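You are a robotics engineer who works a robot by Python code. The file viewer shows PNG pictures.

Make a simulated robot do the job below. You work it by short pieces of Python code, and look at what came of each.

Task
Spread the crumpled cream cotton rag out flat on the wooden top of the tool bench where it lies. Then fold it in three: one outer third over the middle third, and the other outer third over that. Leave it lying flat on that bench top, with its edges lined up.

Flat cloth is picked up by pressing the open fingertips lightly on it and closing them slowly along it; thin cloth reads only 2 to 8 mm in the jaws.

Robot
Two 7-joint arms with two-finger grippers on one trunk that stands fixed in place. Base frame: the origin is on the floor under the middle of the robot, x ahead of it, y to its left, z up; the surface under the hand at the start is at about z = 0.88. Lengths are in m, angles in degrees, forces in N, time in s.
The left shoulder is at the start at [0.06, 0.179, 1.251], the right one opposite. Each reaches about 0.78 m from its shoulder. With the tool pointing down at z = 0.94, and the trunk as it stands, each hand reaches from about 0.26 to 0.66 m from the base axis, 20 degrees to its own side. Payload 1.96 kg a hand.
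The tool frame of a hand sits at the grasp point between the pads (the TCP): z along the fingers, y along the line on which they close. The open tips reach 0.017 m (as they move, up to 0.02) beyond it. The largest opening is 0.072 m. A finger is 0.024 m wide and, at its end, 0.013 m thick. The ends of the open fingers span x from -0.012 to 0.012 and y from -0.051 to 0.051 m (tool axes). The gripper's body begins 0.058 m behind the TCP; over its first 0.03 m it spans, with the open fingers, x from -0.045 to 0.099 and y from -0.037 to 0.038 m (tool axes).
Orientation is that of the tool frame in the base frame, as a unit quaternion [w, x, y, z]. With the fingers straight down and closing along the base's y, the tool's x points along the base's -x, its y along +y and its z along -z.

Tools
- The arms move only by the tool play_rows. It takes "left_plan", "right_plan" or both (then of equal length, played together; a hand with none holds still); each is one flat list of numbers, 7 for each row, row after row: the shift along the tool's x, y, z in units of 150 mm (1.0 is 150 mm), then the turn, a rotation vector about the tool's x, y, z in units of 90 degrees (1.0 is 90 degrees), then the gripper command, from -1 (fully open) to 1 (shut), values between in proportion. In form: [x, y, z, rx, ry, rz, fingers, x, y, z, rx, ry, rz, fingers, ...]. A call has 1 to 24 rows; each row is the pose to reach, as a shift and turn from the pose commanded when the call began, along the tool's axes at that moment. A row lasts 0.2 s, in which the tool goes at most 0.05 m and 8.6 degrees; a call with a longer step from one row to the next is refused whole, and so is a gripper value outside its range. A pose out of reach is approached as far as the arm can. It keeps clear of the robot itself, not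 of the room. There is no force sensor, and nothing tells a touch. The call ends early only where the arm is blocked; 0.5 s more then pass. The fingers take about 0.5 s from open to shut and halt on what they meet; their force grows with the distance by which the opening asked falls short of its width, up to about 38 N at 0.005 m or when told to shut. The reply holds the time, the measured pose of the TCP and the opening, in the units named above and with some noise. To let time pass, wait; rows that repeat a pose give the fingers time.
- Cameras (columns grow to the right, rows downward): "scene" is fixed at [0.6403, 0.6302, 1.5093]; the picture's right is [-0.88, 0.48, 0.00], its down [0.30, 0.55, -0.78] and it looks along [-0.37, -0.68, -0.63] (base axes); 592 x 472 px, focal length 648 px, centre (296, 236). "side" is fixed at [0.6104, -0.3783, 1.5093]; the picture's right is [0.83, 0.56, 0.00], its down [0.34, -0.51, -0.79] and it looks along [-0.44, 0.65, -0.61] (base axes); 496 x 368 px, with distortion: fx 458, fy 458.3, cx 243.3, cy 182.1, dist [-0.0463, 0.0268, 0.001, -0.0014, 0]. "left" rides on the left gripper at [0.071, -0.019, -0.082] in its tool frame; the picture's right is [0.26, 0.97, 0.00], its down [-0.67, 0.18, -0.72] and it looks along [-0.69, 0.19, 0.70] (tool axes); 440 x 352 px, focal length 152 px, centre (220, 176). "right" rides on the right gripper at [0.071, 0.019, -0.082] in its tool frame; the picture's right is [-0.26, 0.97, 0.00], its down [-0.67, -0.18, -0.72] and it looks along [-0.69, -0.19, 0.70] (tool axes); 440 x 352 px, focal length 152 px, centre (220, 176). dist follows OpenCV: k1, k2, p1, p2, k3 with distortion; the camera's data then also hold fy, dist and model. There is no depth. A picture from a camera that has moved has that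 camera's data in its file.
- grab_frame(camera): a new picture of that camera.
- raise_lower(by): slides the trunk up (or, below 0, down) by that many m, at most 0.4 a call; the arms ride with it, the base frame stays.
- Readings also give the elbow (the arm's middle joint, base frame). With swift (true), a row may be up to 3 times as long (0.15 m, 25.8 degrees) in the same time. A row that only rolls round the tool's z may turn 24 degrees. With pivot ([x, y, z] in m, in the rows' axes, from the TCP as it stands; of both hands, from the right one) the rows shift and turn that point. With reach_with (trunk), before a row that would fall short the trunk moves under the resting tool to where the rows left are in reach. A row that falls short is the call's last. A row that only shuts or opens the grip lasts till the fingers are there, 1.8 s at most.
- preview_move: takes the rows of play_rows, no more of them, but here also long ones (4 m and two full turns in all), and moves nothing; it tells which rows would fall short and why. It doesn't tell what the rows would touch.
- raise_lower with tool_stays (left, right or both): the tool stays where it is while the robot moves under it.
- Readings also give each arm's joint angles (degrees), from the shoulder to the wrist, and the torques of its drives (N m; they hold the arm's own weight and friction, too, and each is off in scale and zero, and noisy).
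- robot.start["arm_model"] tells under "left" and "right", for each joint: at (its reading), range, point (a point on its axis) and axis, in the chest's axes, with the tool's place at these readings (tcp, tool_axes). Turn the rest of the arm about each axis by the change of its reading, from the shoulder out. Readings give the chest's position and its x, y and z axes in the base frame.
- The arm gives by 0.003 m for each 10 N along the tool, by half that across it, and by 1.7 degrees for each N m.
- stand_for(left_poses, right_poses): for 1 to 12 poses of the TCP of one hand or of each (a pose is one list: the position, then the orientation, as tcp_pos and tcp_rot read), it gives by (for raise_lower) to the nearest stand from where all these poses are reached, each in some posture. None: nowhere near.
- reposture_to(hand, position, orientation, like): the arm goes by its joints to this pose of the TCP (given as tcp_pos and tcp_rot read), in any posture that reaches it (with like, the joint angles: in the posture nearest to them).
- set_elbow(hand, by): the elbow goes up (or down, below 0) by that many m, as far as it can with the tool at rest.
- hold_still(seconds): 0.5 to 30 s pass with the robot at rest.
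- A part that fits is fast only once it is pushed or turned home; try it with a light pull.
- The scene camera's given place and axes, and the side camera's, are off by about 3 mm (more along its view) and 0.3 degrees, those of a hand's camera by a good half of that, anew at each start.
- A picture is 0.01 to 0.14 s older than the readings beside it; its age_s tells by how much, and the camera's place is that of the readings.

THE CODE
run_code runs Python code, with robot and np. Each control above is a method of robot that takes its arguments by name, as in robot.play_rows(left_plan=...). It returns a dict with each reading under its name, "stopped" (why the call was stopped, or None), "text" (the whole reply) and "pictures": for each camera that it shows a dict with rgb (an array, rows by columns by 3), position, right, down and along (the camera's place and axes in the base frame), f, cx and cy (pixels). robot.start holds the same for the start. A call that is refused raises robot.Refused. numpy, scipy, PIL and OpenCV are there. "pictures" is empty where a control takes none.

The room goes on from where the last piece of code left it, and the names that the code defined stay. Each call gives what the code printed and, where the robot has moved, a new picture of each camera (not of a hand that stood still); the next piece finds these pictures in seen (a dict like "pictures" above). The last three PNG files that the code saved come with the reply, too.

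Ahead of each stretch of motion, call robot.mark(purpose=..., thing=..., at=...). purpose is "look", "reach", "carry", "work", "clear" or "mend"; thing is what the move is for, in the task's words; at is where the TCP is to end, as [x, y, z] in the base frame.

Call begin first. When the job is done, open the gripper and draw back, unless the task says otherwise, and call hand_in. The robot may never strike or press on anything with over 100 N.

Request:
begin()

```text
The code runs in /workdir/runs/start0.
time_s: 0.0
left_tcp_pos: [0.3706, 0.3369, 1.1572]
left_tcp_rot: [-0.001, 0.001, 1.0, 0.0]
left_finger_gap: 0.072
left_joint angles: [24.2, 9.6, -2.9, 118.5, 0.6, 51.9, -27.5]
left_joint torques: [-0.53, -5.85, 0.65, -6.72, -0.05, 0.06, -0.14]
left_elbow: [0.131, 0.2115, 1.5131]
right_tcp_pos: [0.4395, -0.0191, 1.1431]
right_tcp_rot: [-0.001, 0.0, 1.0, 0.0]
right_finger_gap: 0.072
right_joint angles: [-14.7, 22.7, 9.5, 103.5, -4.5, 54.2, 26.1]
right_joint torques: [-0.24, -9.1, 0.35, -5.83, -0.19, 0.13, -0.03]
right_elbow: [0.1884, -0.138, 1.486]
trunk travel left (down, up): [-0.796, 0.194]
chest position: [0.0017, 0.0018, 1.2502]
chest axes: [[1.0, 0.0, -0.0015], [0.0, 1.0, -0.0008], [0.0015, 0.0008, 1.0]]
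at 0 s; pictures: scene, right, left, side
```

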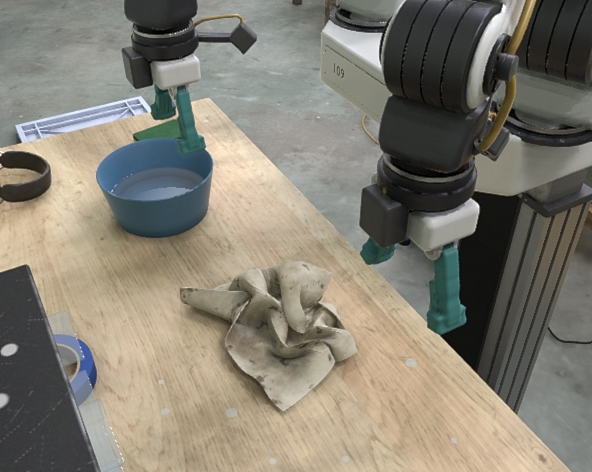

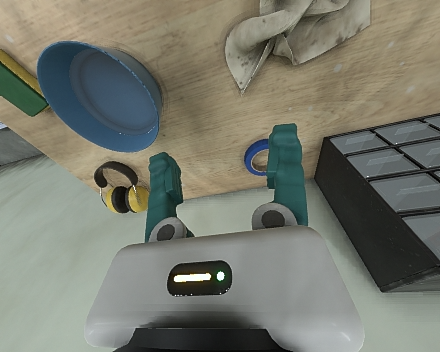

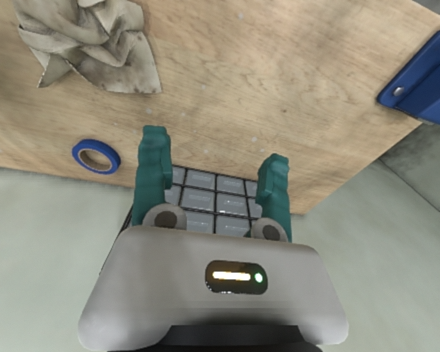

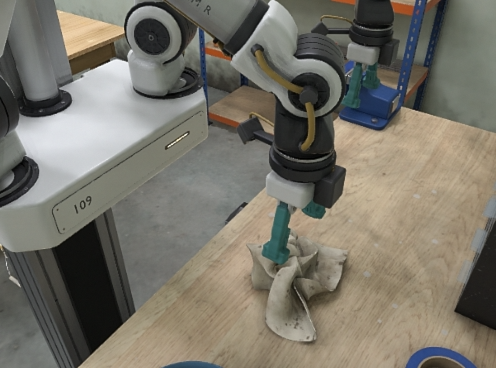

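```python
import numpy as np, cv2, json
from PIL import Image
print(robot.start.keys())
for k,v in robot.start.items():
    if k not in ('pictures','text'): print(k, v)
for n,p in robot.start['pictures'].items():
    print(n, {k:(v if k!='rgb' else v.shape) for k,v in p.items()})
def up(p,box=None,s=3,name='a.png'):
    im=p['rgb']
    if box: im=im[box[1]:box[3],box[0]:box[2]]
    im=cv2.resize(im,None,fx=s,fy=s,interpolation=cv2.INTER_CUBIC)
    Image.fromarray(im).save(name)
P=robot.start['pictures']
up(P['scene'],(160,230,380,430),5,'a.png')
up(P['side'],(220,210,380,360),6,'b.png')
up(P['right'],(180,0,400,120),5,'c.png')
```

```text
dict_keys(['stopped', 'text', 'time_s', 'left_tcp_pos', 'left_tcp_rot', 'left_finger_gap', 'left_joint angles', 'left_joint torques', 'left_elbow', 'right_tcp_pos', 'right_tcp_rot', 'right_finger_gap', 'right_joint angles', 'right_joint torques', 'right_elbow', 'trunk travel left (down, up)', 'chest position', 'chest axes', 'pictures', 'arm_model'])
stopped None
time_s 0.0
left_tcp_pos [0.3706, 0.3369, 1.1572]
left_tcp_rot [-0.001, 0.001, 1.0, 0.0]
left_finger_gap 0.072
left_joint angles [24.2, 9.6, -2.9, 118.5, 0.6, 51.9, -27.5]
left_joint torques [-0.53, -5.85, 0.65, -6.72, -0.05, 0.06, -0.14]
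left_elbow [0.131, 0.2115, 1.5131]
right_tcp_pos [0.4395, -0.0191, 1.1431]
right_tcp_rot [-0.001, 0.0, 1.0, 0.0]
right_finger_gap 0.072
right_joint angles [-14.7, 22.7, 9.5, 103.5, -4.5, 54.2, 26.1]
right_joint torques [-0.24, -9.1, 0.35, -5.83, -0.19, 0.13, -0.03]
right_elbow [0.1884, -0.138, 1.486]
trunk travel left (down, up) [-0.796, 0.194]
chest position [0.0017, 0.0018, 1.2502]
chest axes [[1.0, 0.0, -0.0015], [0.0, 1.0, -0.0008], [0.0015, 0.0008, 1.0]]
arm_model {'left': {'at': [24.17, 9.55, -2.94, 118.49, 0.63, 51.94, -27.46], 'range': [[-129.0, 129.0], [-18.0, 155.0], [-147.0, 147.0], [2.0, 147.0], [-164.0, 164.0], [-115.0, 55.0], [-172.0, 172.0]], 'point': [[0.0582, 0.1777, -0.0994], [0.0581, 0.1776, 0.0006], [0.0702, 0.183, 0.0805], [0.1289, 0.2113, 0.2612], [0.218, 0.2572, 0.2269], [0.367, 0.3346, 0.096], [0.3672, 0.3346, 0.026]], 'axis': [[-0.0015, -0.0008, 1.0], [-0.4094, 0.9124, 0.0001], [-0.1499, -0.0672, -0.9864], [-0.4551, 0.8904, 0.0085], [-0.6999, -0.3636, 0.6147], [-0.4611, 0.8873, -0.0002], [-0.0021, -0.0008, 1.0]], 'slides': [False, False, False, False, False, False, False], 'tcp': [0.3674, 0.3347, -0.092], 'tool_axes': [[-1.0, 0.0, -0.0021], [0.0, 1.0, 0.0008], [0.0021, 0.0008, -1.0]]}, 'right': {'at': [-14.73, 22.65, 9.49, 103.46, -4.47, 54.22, 26.11], 'range': [[-129.0, 129.0], [-18.0, 155.0], [-147.0, 147.0], [2.0, 147.0], [-164.0, 164.0], [-115.0, 55.0], [-172.0, 172.0]], 'point': [[0.0582, -0.1794, -0.0997], [0.0581, -0.1795, 0.0003], [0.0881, -0.1716, 0.0751], [0.1872, -0.1397, 0.2366], [0.2795, -0.0975, 0.2062], [0.4348, -0.0213, 0.0821], [0.435, -0.0212, 0.0121]], 'axis': [[0.0015, 0.0008, -1.0], [-0.2543, 0.9671, 0.0004], [0.371, 0.0972, 0.9235], [-0.3981, 0.9151, 0.0636], [0.7296, 0.3579, -0.5828], [-0.4402, 0.8979, 0.0003], [0.0019, 0.0013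, -1.0]], 'slides': [False, False, False, False, False, False, False], 'tcp': [0.4352, -0.021, -0.1059], 'tool_axes': [[-1.0, -0.0002, -0.0019], [-0.0002, 1.0, 0.0013], [0.0019, 0.0013, -1.0]]}}
scene {'position': array([0.6403, 0.6302, 1.5093]), 'right': array([-0.8767,  0.4811,  0.    ]), 'down': array([ 0.3024,  0.551 , -0.7778]), 'along': array([-0.3742, -0.6819, -0.6285]), 'f': 648.4, 'cx': 296.0, 'cy': 236.0, 'age_s': 0.041, 'rgb': (472, 592, 3)}
right {'position': array([ 3.6690e-01, -2.0000e-04,  1.2246e+00]), 'right': array([ 2.62e-01,  9.65e-01, -8.00e-04]), 'down': array([ 0.6738, -0.1824,  0.716 ]), 'along': array([ 0.6909, -0.1882, -0.6981]), 'f': 152.3, 'cx': 220.0, 'cy': 176.0, 'age_s': 0.02, 'rgb': (352, 440, 3)}
left {'position': array([0.2986, 0.3171, 1.2381]), 'right': array([-2.628e-01,  9.649e-01, -1.000e-04]), 'down': array([0.675 , 0.184 , 0.7145]), 'along': array([ 0.6894,  0.1876, -0.6996]), 'f': 152.3, 'cx': 220.0, 'cy': 176.0, 'age_s': 0.022, 'rgb': (352, 440, 3)}
side {'position': array([ 0.6104, -0.3783,  1.5093]), 'right': array([0.8274, 0.5617, 0.    ]), 'down': array([ 0.3434, -0.5059, -0.7913]), 'along': array([-0.4444,  0.6547, -0.6114]), 'f': 458.0, 'cx': 243.3, 'cy': 182.1, 'fy': 458.3, 'dist': array([-0.0463,  0.0268,  0.001 , -0.0014,  0.    ]), 'model': 'radial', 'age_s': 0.031, 'rgb': (368, 496, 3)}
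at 0 s; pictures: a.png, b.png, c.png
```

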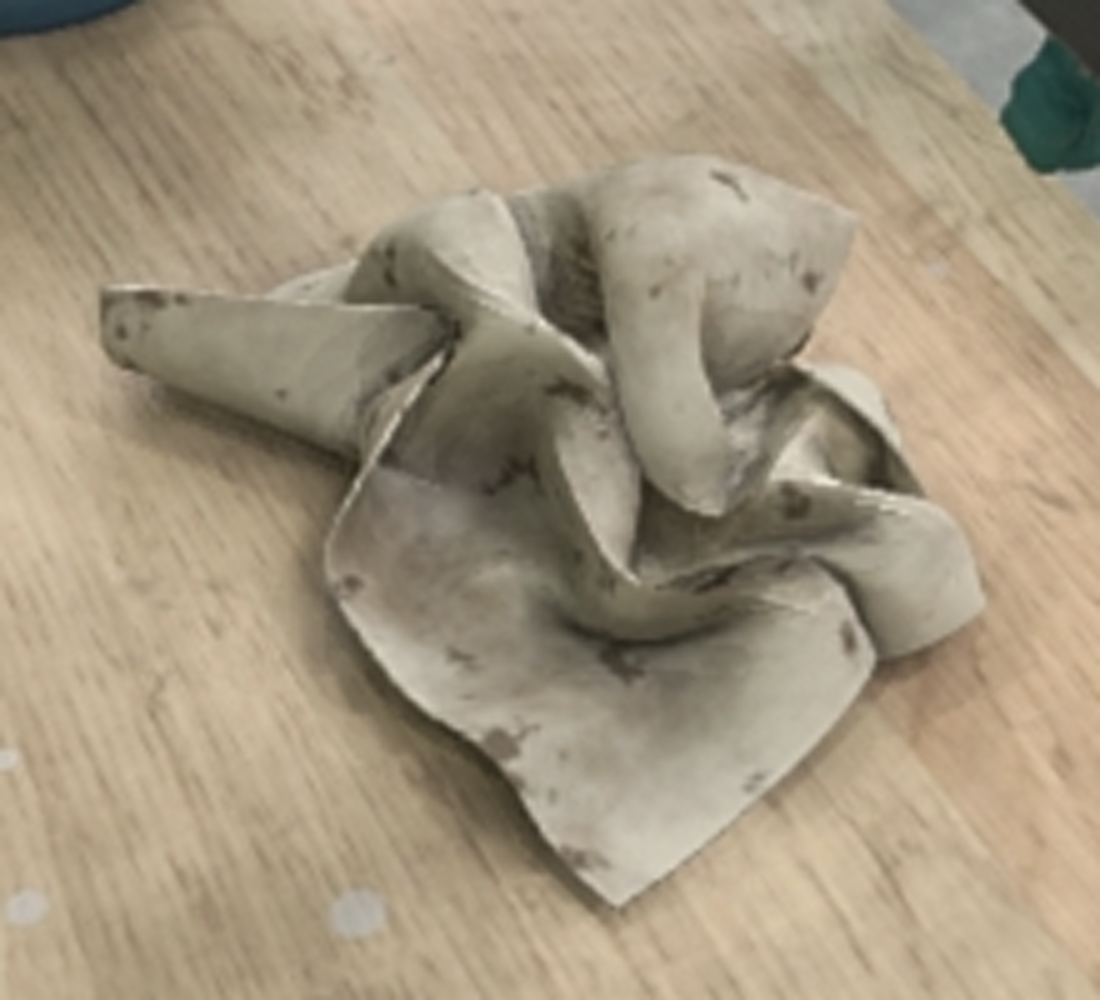

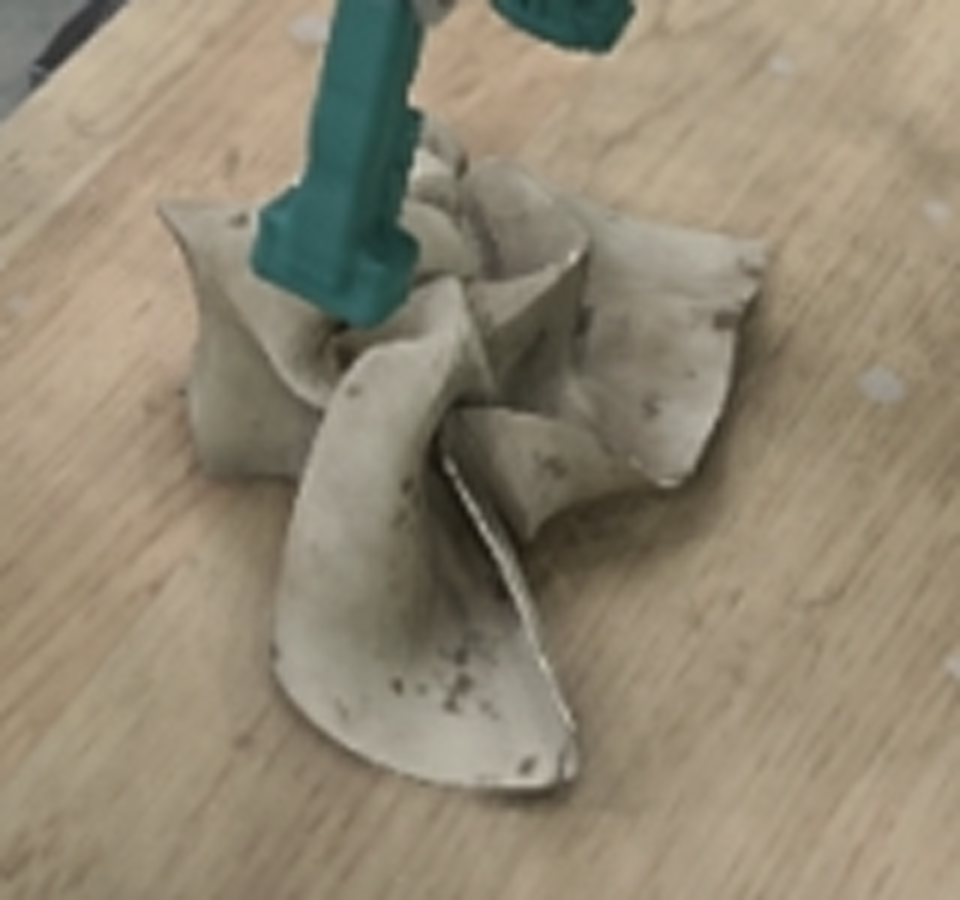

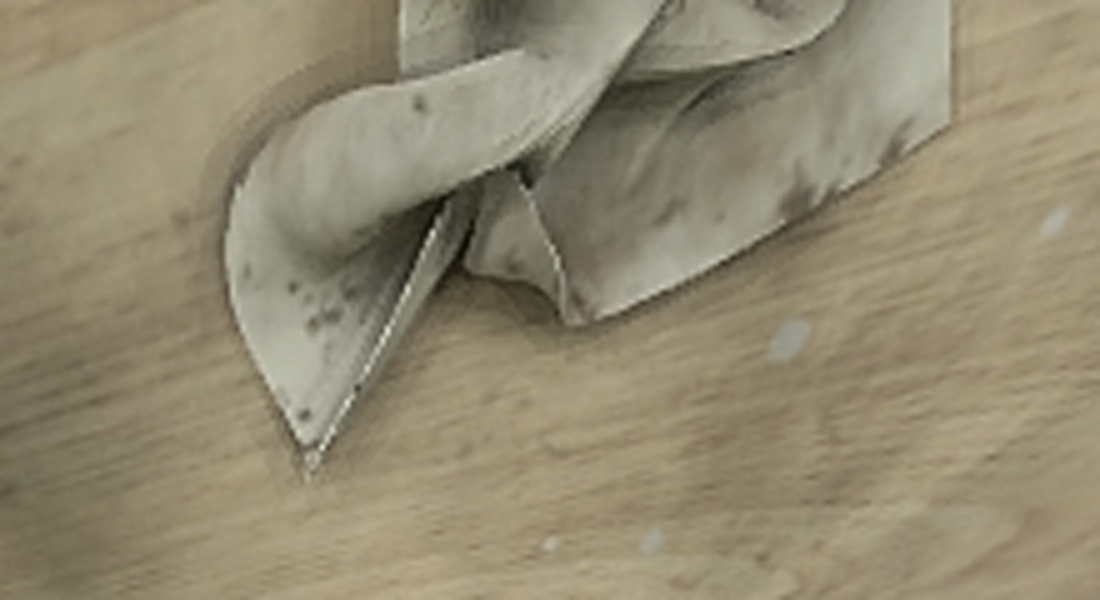

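```python
def ray(p,u,v):
    f=p['f']; fy=p.get('fy',f)
    if 'dist' in p:
        K=np.array([[f,0,p['cx']],[0,fy,p['cy']],[0,0,1.]])
        x,y=cv2.undistortPoints(np.array([[[u,v]]],float),K,np.array(p['dist']))[0,0]
    else: x,y=(u-p['cx'])/f,(v-p['cy'])/fy
    d=np.array(p['along'])+x*np.array(p['right'])+y*np.array(p['down'])
    return np.array(p['position']),d/np.linalg.norm(d)
def onz(p,u,v,z=0.88):
    o,d=ray(p,u,v); return o+d*(z-o[2])/d[2]
def tri(obs):
    A=np.zeros((3,3));b=np.zeros(3);R=[]
    for p,u,v in obs:
        o,d=ray(p,u,v);M=np.eye(3)-np.outer(d,d);A+=M;b+=M@o;R.append((o,M))
    x=np.linalg.solve(A,b)
    return x.round(4),[round(float(np.linalg.norm(M@(x-o))),4) for o,M in R]
def proj(p,X):
    X=np.asarray(X,float)-np.array(p['position'])
    z=X@np.array(p['along']);x=X@np.array(p['right'])/z;y=X@np.array(p['down'])/z
    if 'dist' in p:
        k1,k2,p1,p2,k3=p['dist'];r2=x*x+y*y;g=1+k1*r2+k2*r2*r2+k3*r2**3
        x,y=x*g+2*p1*x*y+p2*(r2+2*x*x),y*g+p1*(r2+2*y*y)+2*p2*x*y
    return np.stack([x*p['f']+p['cx'],y*p.get('fy',p['f'])+p['cy']],-1)
def top(p,z=0.88,xr=(0.15,0.8),yr=(-0.35,0.65),res=0.001,grid=True):
    # top view: up=+x, left=+y
    xs=np.arange(xr[1],xr[0],-res);ys=np.arange(yr[1],yr[0],-res)
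    X,Y=np.meshgrid(xs,ys,indexing='ij')
    W=np.stack([X,Y,np.full_like(X,z)],-1)
    uv=proj(p,W).astype(np.float32)
    bad=((W-np.array(p['position']))@np.array(p['along']))<0.01
    uv[bad]=-10
    im=cv2.remap(p['rgb'],uv[...,0]-0.5,uv[...,1]-0.5,cv2.INTER_CUBIC)
    if grid:
        ov=im.copy()
        for x in np.arange(np.ceil(xr[0]/0.05)*0.05,xr[1],0.05):
            r=int(round((xr[1]-x)/res));cv2.line(ov,(0,r),(im.shape[1],r),(255,255,0),1);cv2.putText(im,'%.2f'%x,(2,r-2),0,0.4,(255,0,0),1);cv2.putText(ov,'%.2f'%x,(2,r-2),0,0.4,(255,0,0),1)
        for y in np.arange(np.ceil(yr[0]/0.05)*0.05,yr[1],0.05):
            c=int(round((yr[1]-y)/res));cv2.line(ov,(c,0),(c,im.shape[0]),(255,255,0),1);cv2.putText(im,'%.2f'%y,(c+2,12),0,0.4,(255,0,0),1);cv2.putText(ov,'%.2f'%y,(c+2,12),0,0.4,(255,0,0),1)
        im=cv2.addWeighted(im,0.75,ov,0.25,0)
    return im
def sv(im,n): Image.fromarray(im).save(n)
sc,sd,R_,L_=P['scene'],P['side'],P['right'],P['left']
print('spot',tri([(sc,160+358/5,230+913/5),(sd,220+881/6,210+384/6),(R_,180+789/5,340/5)]))
print('spot',tri([(sc,160+358/5,230+913/5),(sd,220+881/6,210+384/6)]))
print('spot2',tri([(sc,410.5,363.5),(sd,220+307/6,210+28/6)]))
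print('A',tri([(sc,160+618/5,230+906/5),(sd,220+768/6,210+243/6),(R_,180+950/5,123/5)]))
print('B',tri([(sc,160+103/5,230+288/5),(sd,220+574/6,210+768/6),(R_,180+310/5,478/5)]))
print('C',tri([(sc,160+857/5,230+215/5),(sd,220+160/6,210+204/6)]))
sv(top(sc),'a.png');sv(top(sd),'b.png');up(L_,(0,0,200,120),5,'c.png')
```

```text
spot (array([0.4867, 0.1966, 0.8801]), [0.0004, 0.0009, 0.0011])
spot (array([0.4873, 0.1967, 0.8808]), [0.0002, 0.0002])
spot2 (array([0.2622, 0.2369, 0.8802]), [0.0001, 0.0001])
A (array([0.4353, 0.2271, 0.8849]), [0.0005, 0.0014, 0.0012])
B (array([0.4755, 0.0101, 0.9143]), [0.0031, 0.0039, 0.0035])
C (array([0.2948, 0.096 , 0.9329]), [0.001, 0.001])
at 0 s; pictures: a.png, b.png, c.png
```

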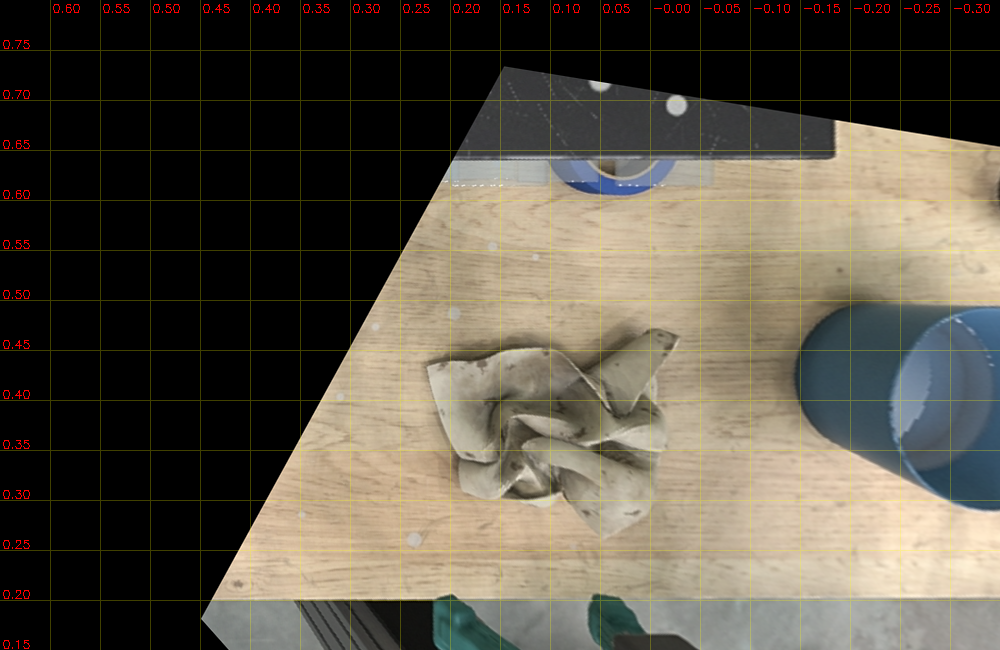

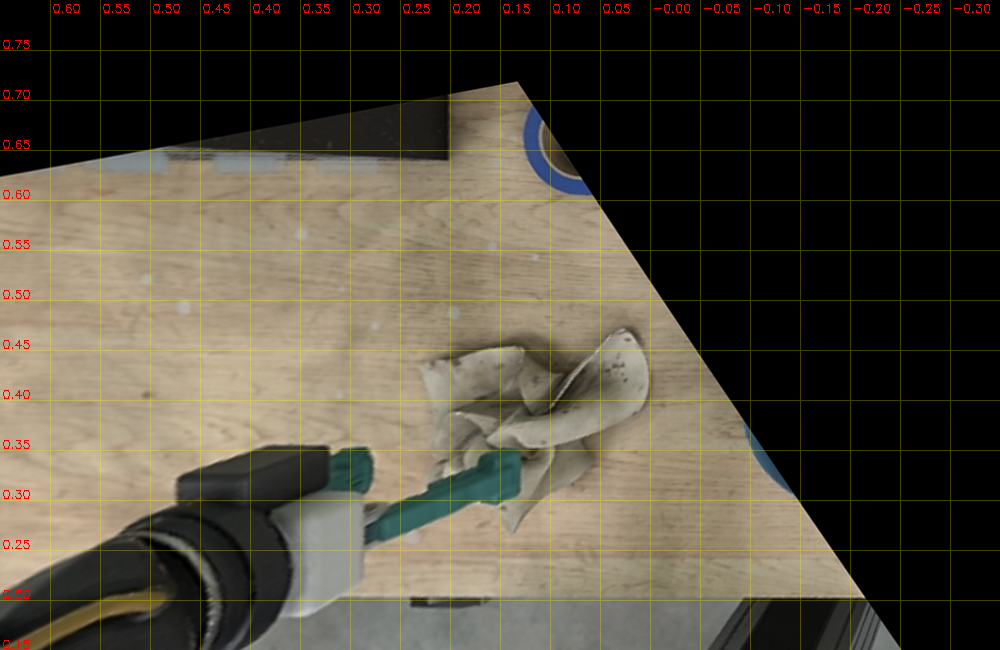

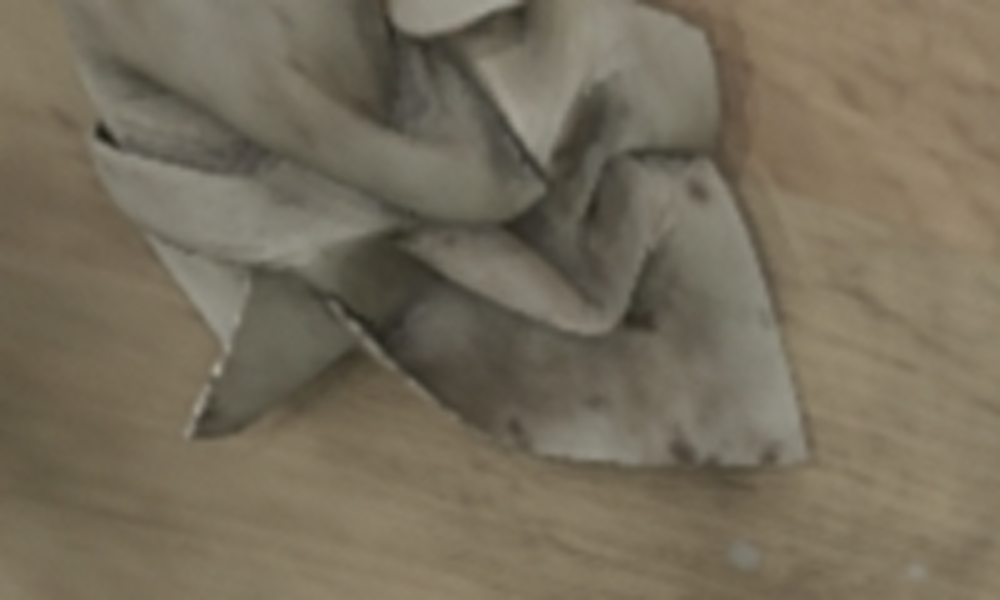

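```python
def grab(cam,n=4):
    ims=[]
    for i in range(n):
        r=robot.grab_frame(camera=cam);p=r['pictures'][cam];ims.append(p['rgb'].astype(np.float32))
    p=dict(p);p['rgb']=np.clip(np.mean(ims,0)+.5,0,255).astype(np.uint8);return p
def enh(p,box,s,name,gain=1.0,ticks=True):
    im=p['rgb'][box[1]:box[3],box[0]:box[2]].astype(np.float32)
    im=cv2.resize(im,None,fx=s,fy=s,interpolation=cv2.INTER_LANCZOS4)
    bl=cv2.GaussianBlur(im,(0,0),s*1.2);im=im+0.7*(im-bl)
    im=np.clip(im*gain,0,255).astype(np.uint8)
    if ticks:
        st=10 if s>=5 else 20
        for u in range((box[0]//st+1)*st,box[2],st):
            c=int((u-box[0])*s);cv2.line(im,(c,0),(c,6),(255,0,0),1);cv2.putText(im,str(u),(c-12,18),0,0.38,(255,0,0),1)
        for v in range((box[1]//st+1)*st,box[3],st):
            r=int((v-box[1])*s);cv2.line(im,(0,r),(6,r),(255,0,0),1);cv2.putText(im,str(v),(8,r+4),0,0.38,(255,0,0),1)
    if name: sv(im,name)
    return im
sc=grab('scene');sd=grab('side');L_=grab('left');R_=grab('right')
enh(sc,(170,250,370,420),6,'a.png',1.15);enh(sd,(235,220,360,350),8,'b.png',1.3);enh(R_,(210,0,380,110),7,'c.png',1.3)
```

```text
at 0 s; pictures: a.png, b.png, c.png
```

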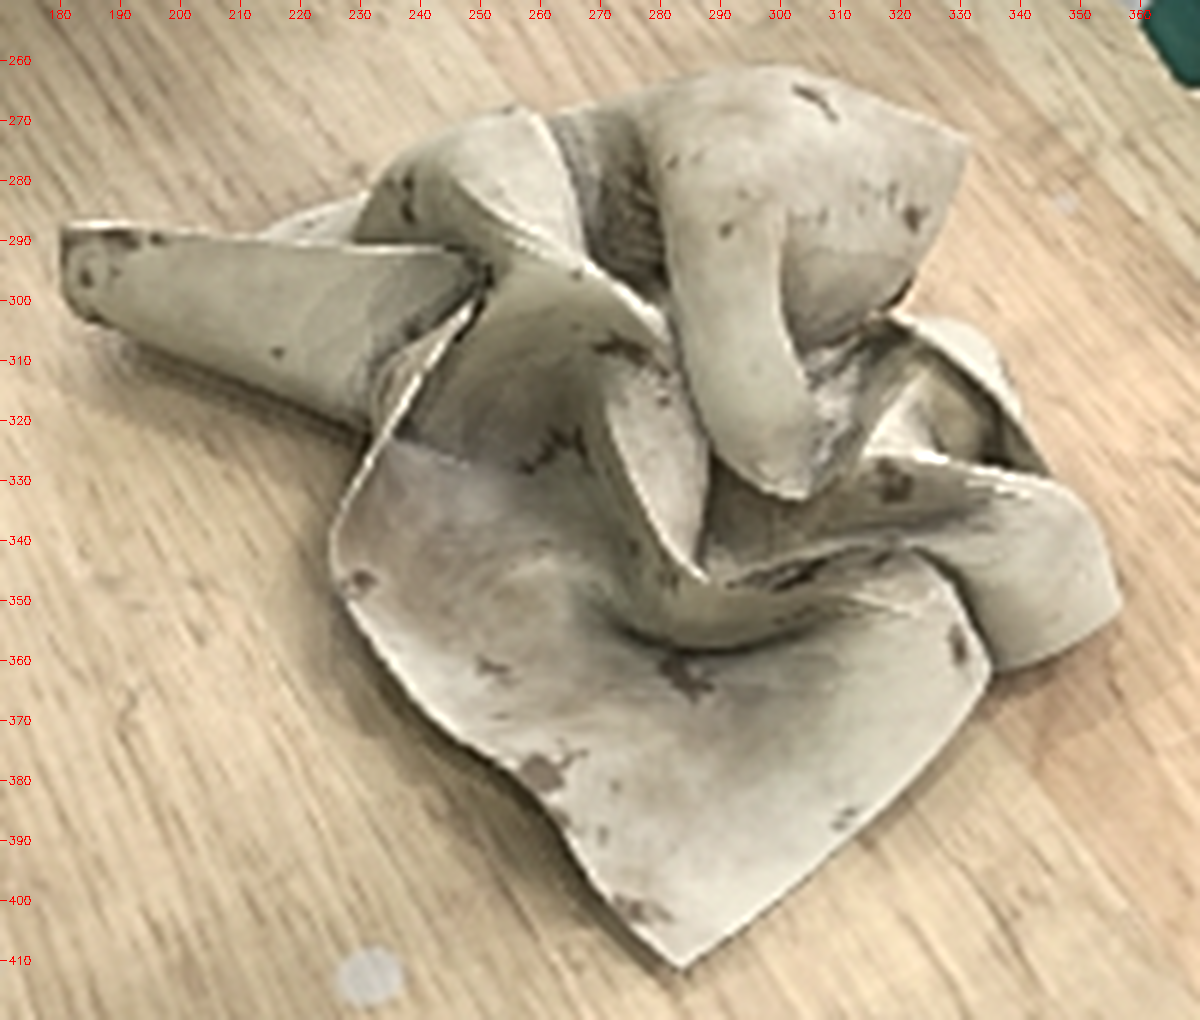

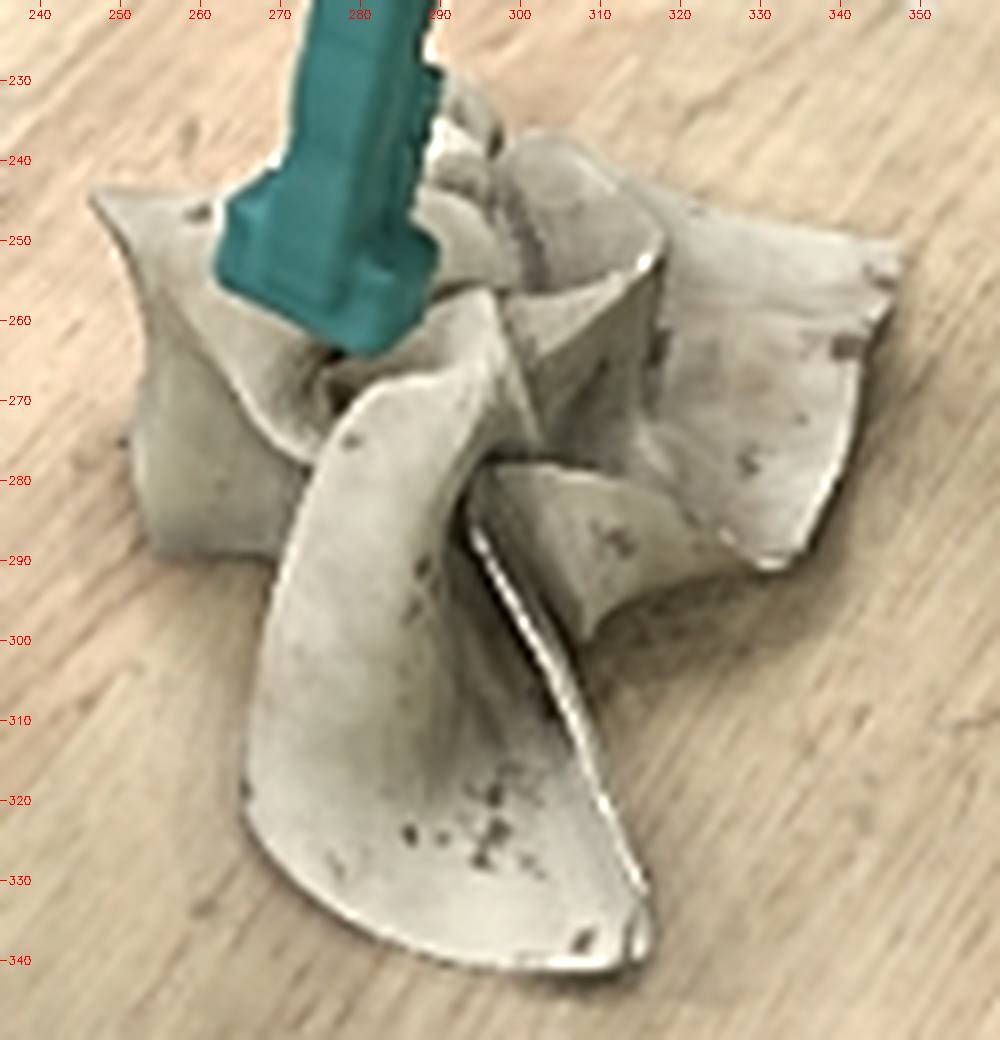

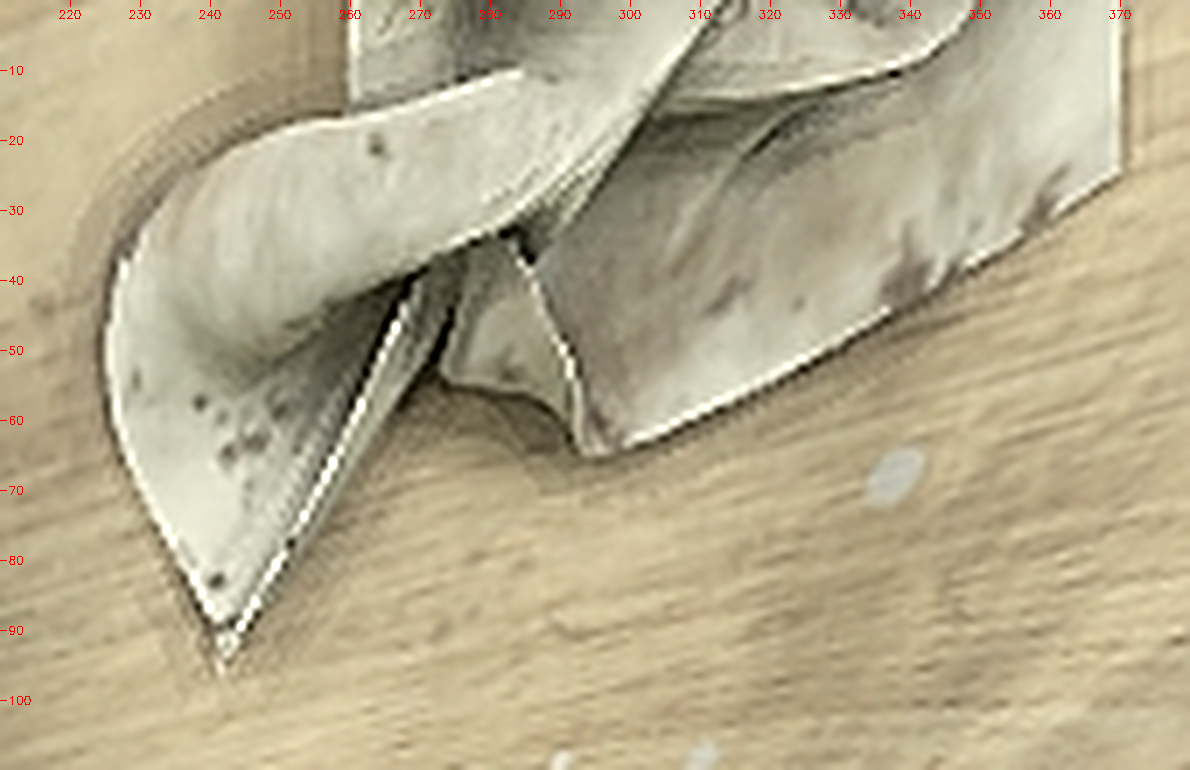

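```python
from scipy.spatial.transform import Rotation as Rot, Slerp
print('Btip',tri([(sc,180.3,287.5),(sd,314.5,332),(R_,242,95.5),(L_,37.5,87.5)]))
print('Bwall in',tri([(sc,246,292),(sd,293,283)]))
print('Bwall foot',tri([(sc,231,323),(R_,271,53)]))
print('Bspot',tri([(sd,308,337.5),(R_,241,83)]))
print('Bspot2',tri([(sd,286.3,324.2),(R_,238.6,57.4)]))
print('P1',tri([(sc,226,343),(sd,332,291),(R_,295,65)]))
print('Aspot',tri([(sc,260,379),(sd,340.5,263),(R_,339,39.5)]))
print('Aspot2',tri([(sc,277,401),(sd,344.5,254),(R_,358.5,29.5)]))
print('A',tri([(sc,283.5,411.5),(sd,348,250.5),(R_,370.3,24.5),(L_,161.3,92)]))
print('AD',tri([(sc,335,361),(L_,142,32)]))
# bowl rim, for several heights
for z in (0.95,0.97,0.99):
    print(z,[onz(sc,u,v,z).round(3)[:2] for u,v in [(97,176),(213,163),(155,139),(155,200)]],[onz(R_,u,v,z).round(3)[:2] for u,v in [(37,70),(160,135),(70,41),(130,152)]])
print('box',onz(sd,456,310),tri([(sc,27,265),(R_,381,292)]))
def Rz(yaw,tilt=0,tilty=0):
    # fingers down, yawed about base z; tilt>0 swings the fingers toward +x
    return Rot.from_euler('y',-tilt,degrees=True)*Rot.from_euler('x',tilty,degrees=True)*Rot.from_euler('z',yaw,degrees=True)*Rot.from_quat([0,1,0,0])
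def q(R): x=R.as_quat();return [float(x[3]),float(x[0]),float(x[1]),float(x[2])]
def pose(p,R): return [float(a) for a in p]+q(R)
for nm,x,z,t in [('near',0.25,0.9,0),('near',0.27,0.9,0),('near-t',0.25,0.9,-20),('near+t',0.27,0.9,20),('far',0.56,0.9,0),('far-t',0.56,0.9,-25),('hang',0.33,1.22,0),('hang',0.45,1.22,0),('hang',0.45,1.22,20),('hang',0.55,1.22,30)]:
    r=robot.stand_for(left_poses=[pose([x,0.28,z],Rz(-90,t))],right_poses=[pose([x,0.01,z],Rz(-90,t))])
    print(nm,x,z,t,r['text'])
```

```text
Btip (array([0.4735, 0.0118, 0.9199]), [0.0013, 0.0004, 0.0018, 0.0014])
Bwall in (array([0.405 , 0.0686, 0.9276]), [0.0007, 0.0007])
Bwall foot (array([0.4303, 0.0738, 0.8871]), [0.0015, 0.0015])
Bspot (array([0.4616, 0.0173, 0.8876]), [0.0013, 0.0013])
Bspot2 (array([0.4213, 0.0199, 0.8871]), [0.0014, 0.0014])
P1 (array([0.4555, 0.1121, 0.8989]), [0.0005, 0.0012, 0.0009])
Aspot (array([0.4405, 0.1799, 0.8951]), [0.0012, 0.0013, 0.0019])
Aspot2 (array([0.4357, 0.2116, 0.8871]), [0.0002, 0.0012, 0.0013])
A (array([0.4349, 0.2264, 0.8851]), [0.0005, 0.0019, 0.0012, 0.002])
AD (array([0.3461, 0.1945, 0.8883]), [0.0004, 0.0004])
0.95 [array([ 0.507, -0.255]), array([ 0.334, -0.203]), array([ 0.39 , -0.319]), array([ 0.449, -0.151])] [array([ 0.346, -0.281]), array([ 0.492, -0.16 ]), array([ 0.333, -0.202]), array([ 0.513, -0.247])]
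0.97 [array([ 0.511, -0.223]), array([ 0.345, -0.173]), array([ 0.399, -0.285]), array([ 0.456, -0.123])] [array([ 0.347, -0.26 ]), array([ 0.483, -0.149]), array([ 0.335, -0.187]), array([ 0.502, -0.229])]
0.99 [array([ 0.516, -0.191]), array([ 0.356, -0.143]), array([ 0.408, -0.251]), array([ 0.463, -0.095])] [array([ 0.349, -0.24 ]), array([ 0.474, -0.137]), array([ 0.338, -0.172]), array([ 0.491, -0.211])]
box [0.64198624 0.20691423 0.88      ] (array([0.6516, 0.1535, 1.1734]), [0.0279, 0.0279])
near 0.25 0.9 0 by: 0.0
near 0.27 0.9 0 by: 0.0
near-t 0.25 0.9 -20 by: 0.0
near+t 0.27 0.9 20 by: 0.0
far 0.56 0.9 0 by: -0.1
far-t 0.56 0.9 -25 by: None
hang 0.33 1.22 0 by: 0.0
hang 0.45 1.22 0 by: 0.0
hang 0.45 1.22 20 by: 0.0
hang 0.55 1.22 30 by: 0.0
at 0 s; pictures: scene, side
```

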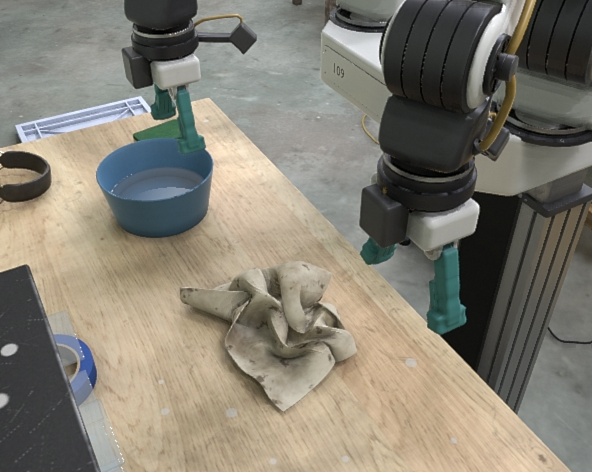

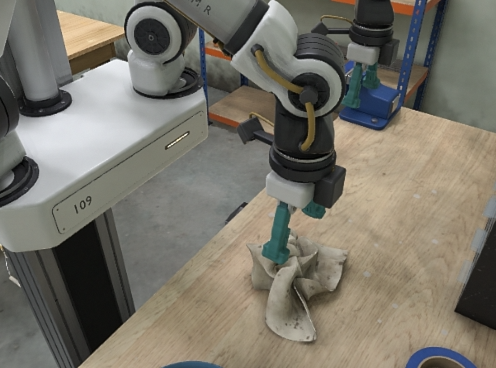

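```python
from scipy.optimize import least_squares
AM=robot.start['arm_model']
def fk(h,qd,chest=np.array([0.0017,0.0018,1.2502])):
    m=AM[h];R=np.eye(3);t=np.zeros(3)
    for i in range(7):
        Ri=Rot.from_rotvec(np.array(m['axis'][i])/np.linalg.norm(m['axis'][i])*np.radians(qd[i]-m['at'][i])).as_matrix();p=np.array(m['point'][i])
        t=t+R@(p-Ri@p);R=R@Ri
    return R@np.array(m['tcp'])+t+chest,R@np.array(m['tool_axes']).T
def ik(h,p,R,dz=0,q0=None):
    m=AM[h];lo,hi=np.array(m['range']).T
    if q0 is None:
        q0=np.array(m['at'],float);q0[6]+= -90 if h=='left' else 90
    q0=np.clip(q0,lo+1,hi-1)
    ch=np.array([0.0017,0.0018,1.2502+dz])
    def f(x):
        pp,RR=fk(h,x,ch)
        return np.r_[(pp-p)*100,Rot.from_matrix(RR@R.as_matrix().T).as_rotvec()*20,(x-q0)*0.0005]
    s=least_squares(f,q0,bounds=(lo,hi))
    return s.x.round(0),round(float(np.linalg.norm(s.fun[:3])*10),1),round(float(np.degrees(np.linalg.norm(s.fun[3:6])/20)),1)
for x,z,t in [(0.25,0.9,0),(0.5,0.9,0),(0.53,0.9,0),(0.56,0.9,0),(0.56,0.9,15),(0.56,0.9,25),(0.3,1.2,0),(0.45,1.2,0),(0.45,1.2,15),(0.52,1.2,20)]:
    print(x,z,t,ik('left',np.array([x,0.29,z]),Rz(-90,t)),ik('right',np.array([x,0.01,z]),Rz(-90,t)))
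```

```text
0.25 0.9 0 (array([  30.,   49.,   -0.,  139.,   -2.,   -7., -118.]), 0.0, 0.0) (array([-45.,  49.,  -0., 130.,   7.,   1., 128.]), 0.0, 0.0)
0.5 0.9 0 (array([  13.,   65.,   -2.,   83.,    3.,   32., -106.]), 0.0, 0.0) (array([-20.,  69.,   5.,  75.,  -8.,  37., 118.]), 0.0, 0.0)
0.53 0.9 0 (array([  12.,   69.,   -2.,   73.,    3.,   38., -105.]), 0.0, 0.0) (array([-19.,  74.,   5.,  64.,  -8.,  43., 116.]), 0.0, 0.0)
0.56 0.9 0 (array([  11.,   75.,   -2.,   61.,    2.,   44., -104.]), 0.0, 0.0) (array([-18.,  80.,   6.,  50.,  -8.,  50., 114.]), 0.0, 0.0)
0.56 0.9 15 (array([  15.,   67.,    2.,   79.,    6.,   19., -110.]), 0.0, 0.0) (array([-23.,  71.,  -1.,  70., -11.,  25., 122.]), 0.0, 0.0)
0.56 0.9 25 (array([  22.,   66.,    9.,   87.,    5.,    4., -115.]), 0.0, 0.0) (array([-33.,  70., -12.,  79.,  -6.,  10., 127.]), 0.0, 0.0)
0.3 1.2 0 (array([  25.,  -12.,    0.,  135.,   -0.,   55., -115.]), 6.2, 2.3) (array([-38.,  -4.,   0., 127.,   0.,  55., 128.]), 5.4, 2.4)
0.45 1.2 0 (array([  16.,   14.,    0.,  106.,   -0.,   55., -106.]), 9.0, 5.1) (array([-26.,  18.,  -0., 101.,   0.,  55., 116.]), 10.8, 6.4)
0.45 1.2 15 (array([  19.,    8.,    2.,  113.,    6.,   45., -112.]), 0.0, 0.0) (array([-20.,  14.,   9., 105., -13.,  48., 127.]), 0.0, 0.0)
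0.52 1.2 20 (array([  18.,   19.,    2.,  100.,    7.,   42., -110.]), 0.0, 0.0) (array([-21.,  24.,   6.,  92., -15.,  47., 124.]), 0.0, 0.0)
at 0 s; pictures: none, as the robot has not moved
```

```python
enh(sc,(110,0,270,165),5,'a.png',1.3);enh(sd,(225,100,365,275),5,'b.png',1.4)
for nm,X in [('rcam',(0.3669,0,1.2246)),('rtcp',(0.4395,-0.0191,1.1431)),('box.05',(0.4895,-0.0191,1.21)),('box.07',(0.5095,-0.0191,1.21)),('cam.11',(0.3295,0,1.24))]:
    print(nm,proj(sc,X).round(1),proj(sd,X).round(1))
```

```text
rcam [238.1  45.9] [252.8 139.1]
rtcp [177.8 120.1] [294.9 224.4]
box.05 [126.   75.1] [341.7 195.3]
box.07 [107.4  79.1] [359.8 202.3]
cam.11 [268.2  25.9] [226.3 118.4]
at 0 s; pictures: a.png, b.png
```

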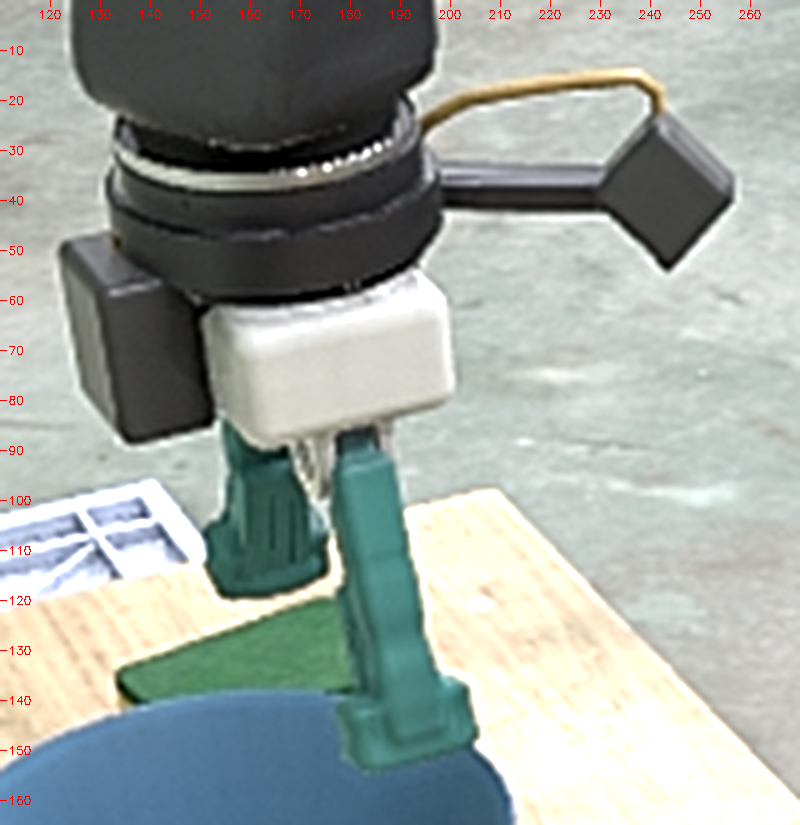

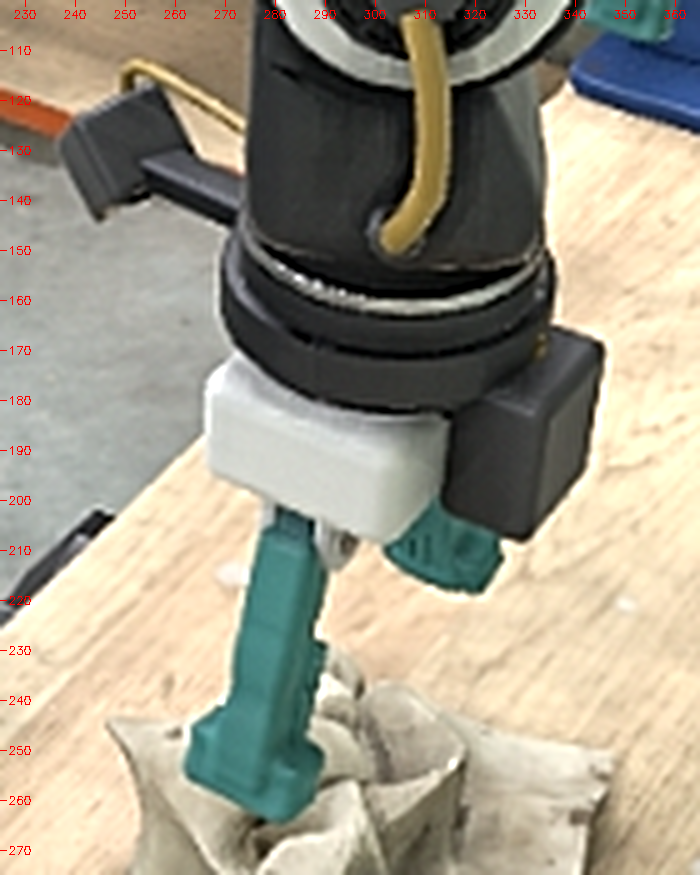

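```python
CMD={h:dict(p=np.array(robot.start[h+'_tcp_pos']),R=Rz(0),g=0.072) for h in ('left','right')}
def ease(n):
    t=np.arange(1,n+1)/n
    return 0.5*t+0.5*(t*t*(3-2*t))
def seg(a,p=None,R=None,g=None,n=6,e=True):
    p=a['p'] if p is None else np.array(p,float);R=a['R'] if R is None else R;g=a['g'] if g is None else g
    s=Slerp([0,1],Rot.concatenate([a['R'],R]));ts=ease(n) if e else np.arange(1,n+1)/n
    return [dict(p=a['p']+(p-a['p'])*t,R=s(min(t,1.0)),g=a['g']+(g-a['g'])*t) for t in ts]
def chain(h,*specs):
    out=[];a=CMD[h]
    for s in specs:
        out+=seg(a,**s);a=out[-1]
    return out
def rows(h,T):
    c=CMD[h];o=[]
    for w in T:
        o+=list(c['R'].inv().apply(w['p']-c['p'])/0.15)+list((c['R'].inv()*w['R']).as_rotvec()/(np.pi/2))+[float(np.clip(1-2*w['g']/0.072,-1,1))]
    return [float(x) for x in o]
def rep(r):
    print('t',r['time_s'],'stopped',r['stopped'])
    for h in ('left','right'):
        w,x,y,z=r[h+'_tcp_rot'];Rm=Rot.from_quat([x,y,z,w])
        print(h,r[h+'_tcp_pos'],'err mm',((np.array(r[h+'_tcp_pos'])-CMD[h]['p'])*1000).round(1),'deg',np.degrees((Rm*CMD[h]['R'].inv()).as_rotvec()).round(1),'gap',r[h+'_finger_gap'],'\n   q',r[h+'_joint angles'],'tq',r[h+'_joint torques'])
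    print('chest',r['chest position'])
def play(L=None,R=None,preview=False,**kw):
    global last
    a={}
    if L: a['left_plan']=rows('left',L)
    if R: a['right_plan']=rows('right',R)
    if preview:
        r=robot.preview_move(**a);print(r['text']);return r
    r=robot.play_rows(**a,**kw)
    if L: CMD['left']=dict(L[-1])
    if R: CMD['right']=dict(R[-1])
    last=r;rep(r);return r
GA=np.array([0.4215,0.206,0.8995]);GB=np.array([0.4605,0.0225,0.916])
L=chain('left',dict(p=GA+[0,0,0.045],R=Rz(-74),g=0.05,n=12))
Rr=chain('right',dict(p=GB+[0,0,0.045],R=Rz(-40),g=0.032,n=12))
r=play(L,Rr,preview=True)
```

```text
every row is in reach
at 0 s; pictures: scene, side
```

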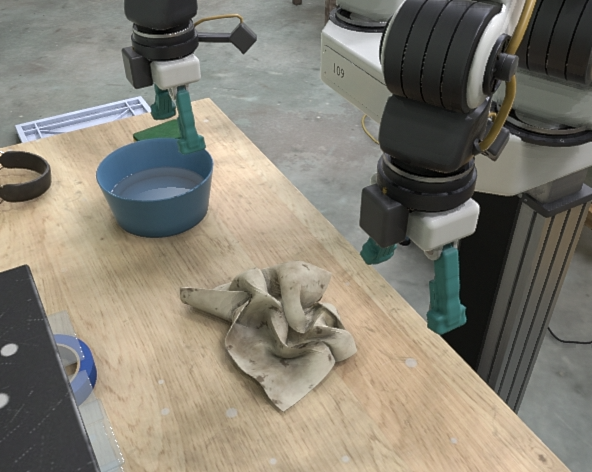

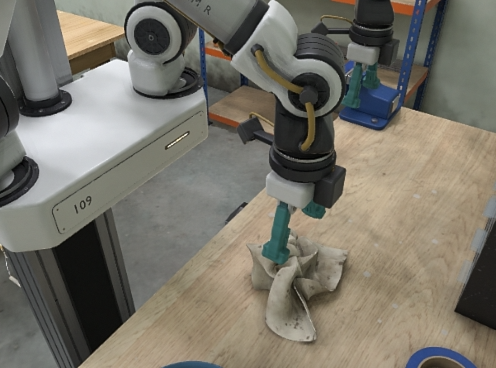

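```python
robot.mark(purpose='reach',thing='cream cotton rag (two far corners)',at=[float(x) for x in GA])
r=play(L,Rr)
def marks(p,pts,box,s,name,gain=1.2):
    im=enh(p,box,s,None,gain)
    for X,col in pts:
        u,v=proj(p,X);cv2.circle(im,(int((u-box[0])*s),int((v-box[1])*s)),4,col,-1)
    if name: sv(im,name)
    return im
def foot(G,R,g,z):
    o=[]
    for sy in (-1,1):
        for sx in (-1,1):
            X=np.array(G)+R.apply([sx*0.012,sy*g/2,0]);X[2]=z;o.append((X,(255,0,0)))
    return o
l=grab('left',2);rr=grab('right',2)
marks(l,foot(GA,Rz(-74),0.05,0.883),(100,20,340,220),4,'a.png');marks(rr,foot(GB,Rz(-40),0.032,0.92),(100,20,340,220),4,'b.png')
```

```text
t 4.0 stopped None
left [0.4218, 0.2062, 0.944] err mm [ 0.3  0.2 -0.5] deg [ 0.1  0.1 -0.2] gap 0.0499 
   q [12.4, 46.2, 8.9, 113.8, -18.1, 21.2, -63.6] tq [-0.49, -8.11, 1.35, -3.63, -0.05, 0.03, -0.14]
right [0.4575, 0.0226, 0.9616] err mm [-3.   0.1  0.6] deg [0.3 0.1 0. ] gap 0.032 
   q [-27.0, 52.6, -0.4, 92.5, 1.1, 34.9, 66.0] tq [-0.07, -11.35, -0.16, -4.96, -0.17, 0.19, -0.05]
chest [0.0025, 0.0011, 1.2485]
at 4 s; pictures: scene, right, left, side, a.png, b.png
```

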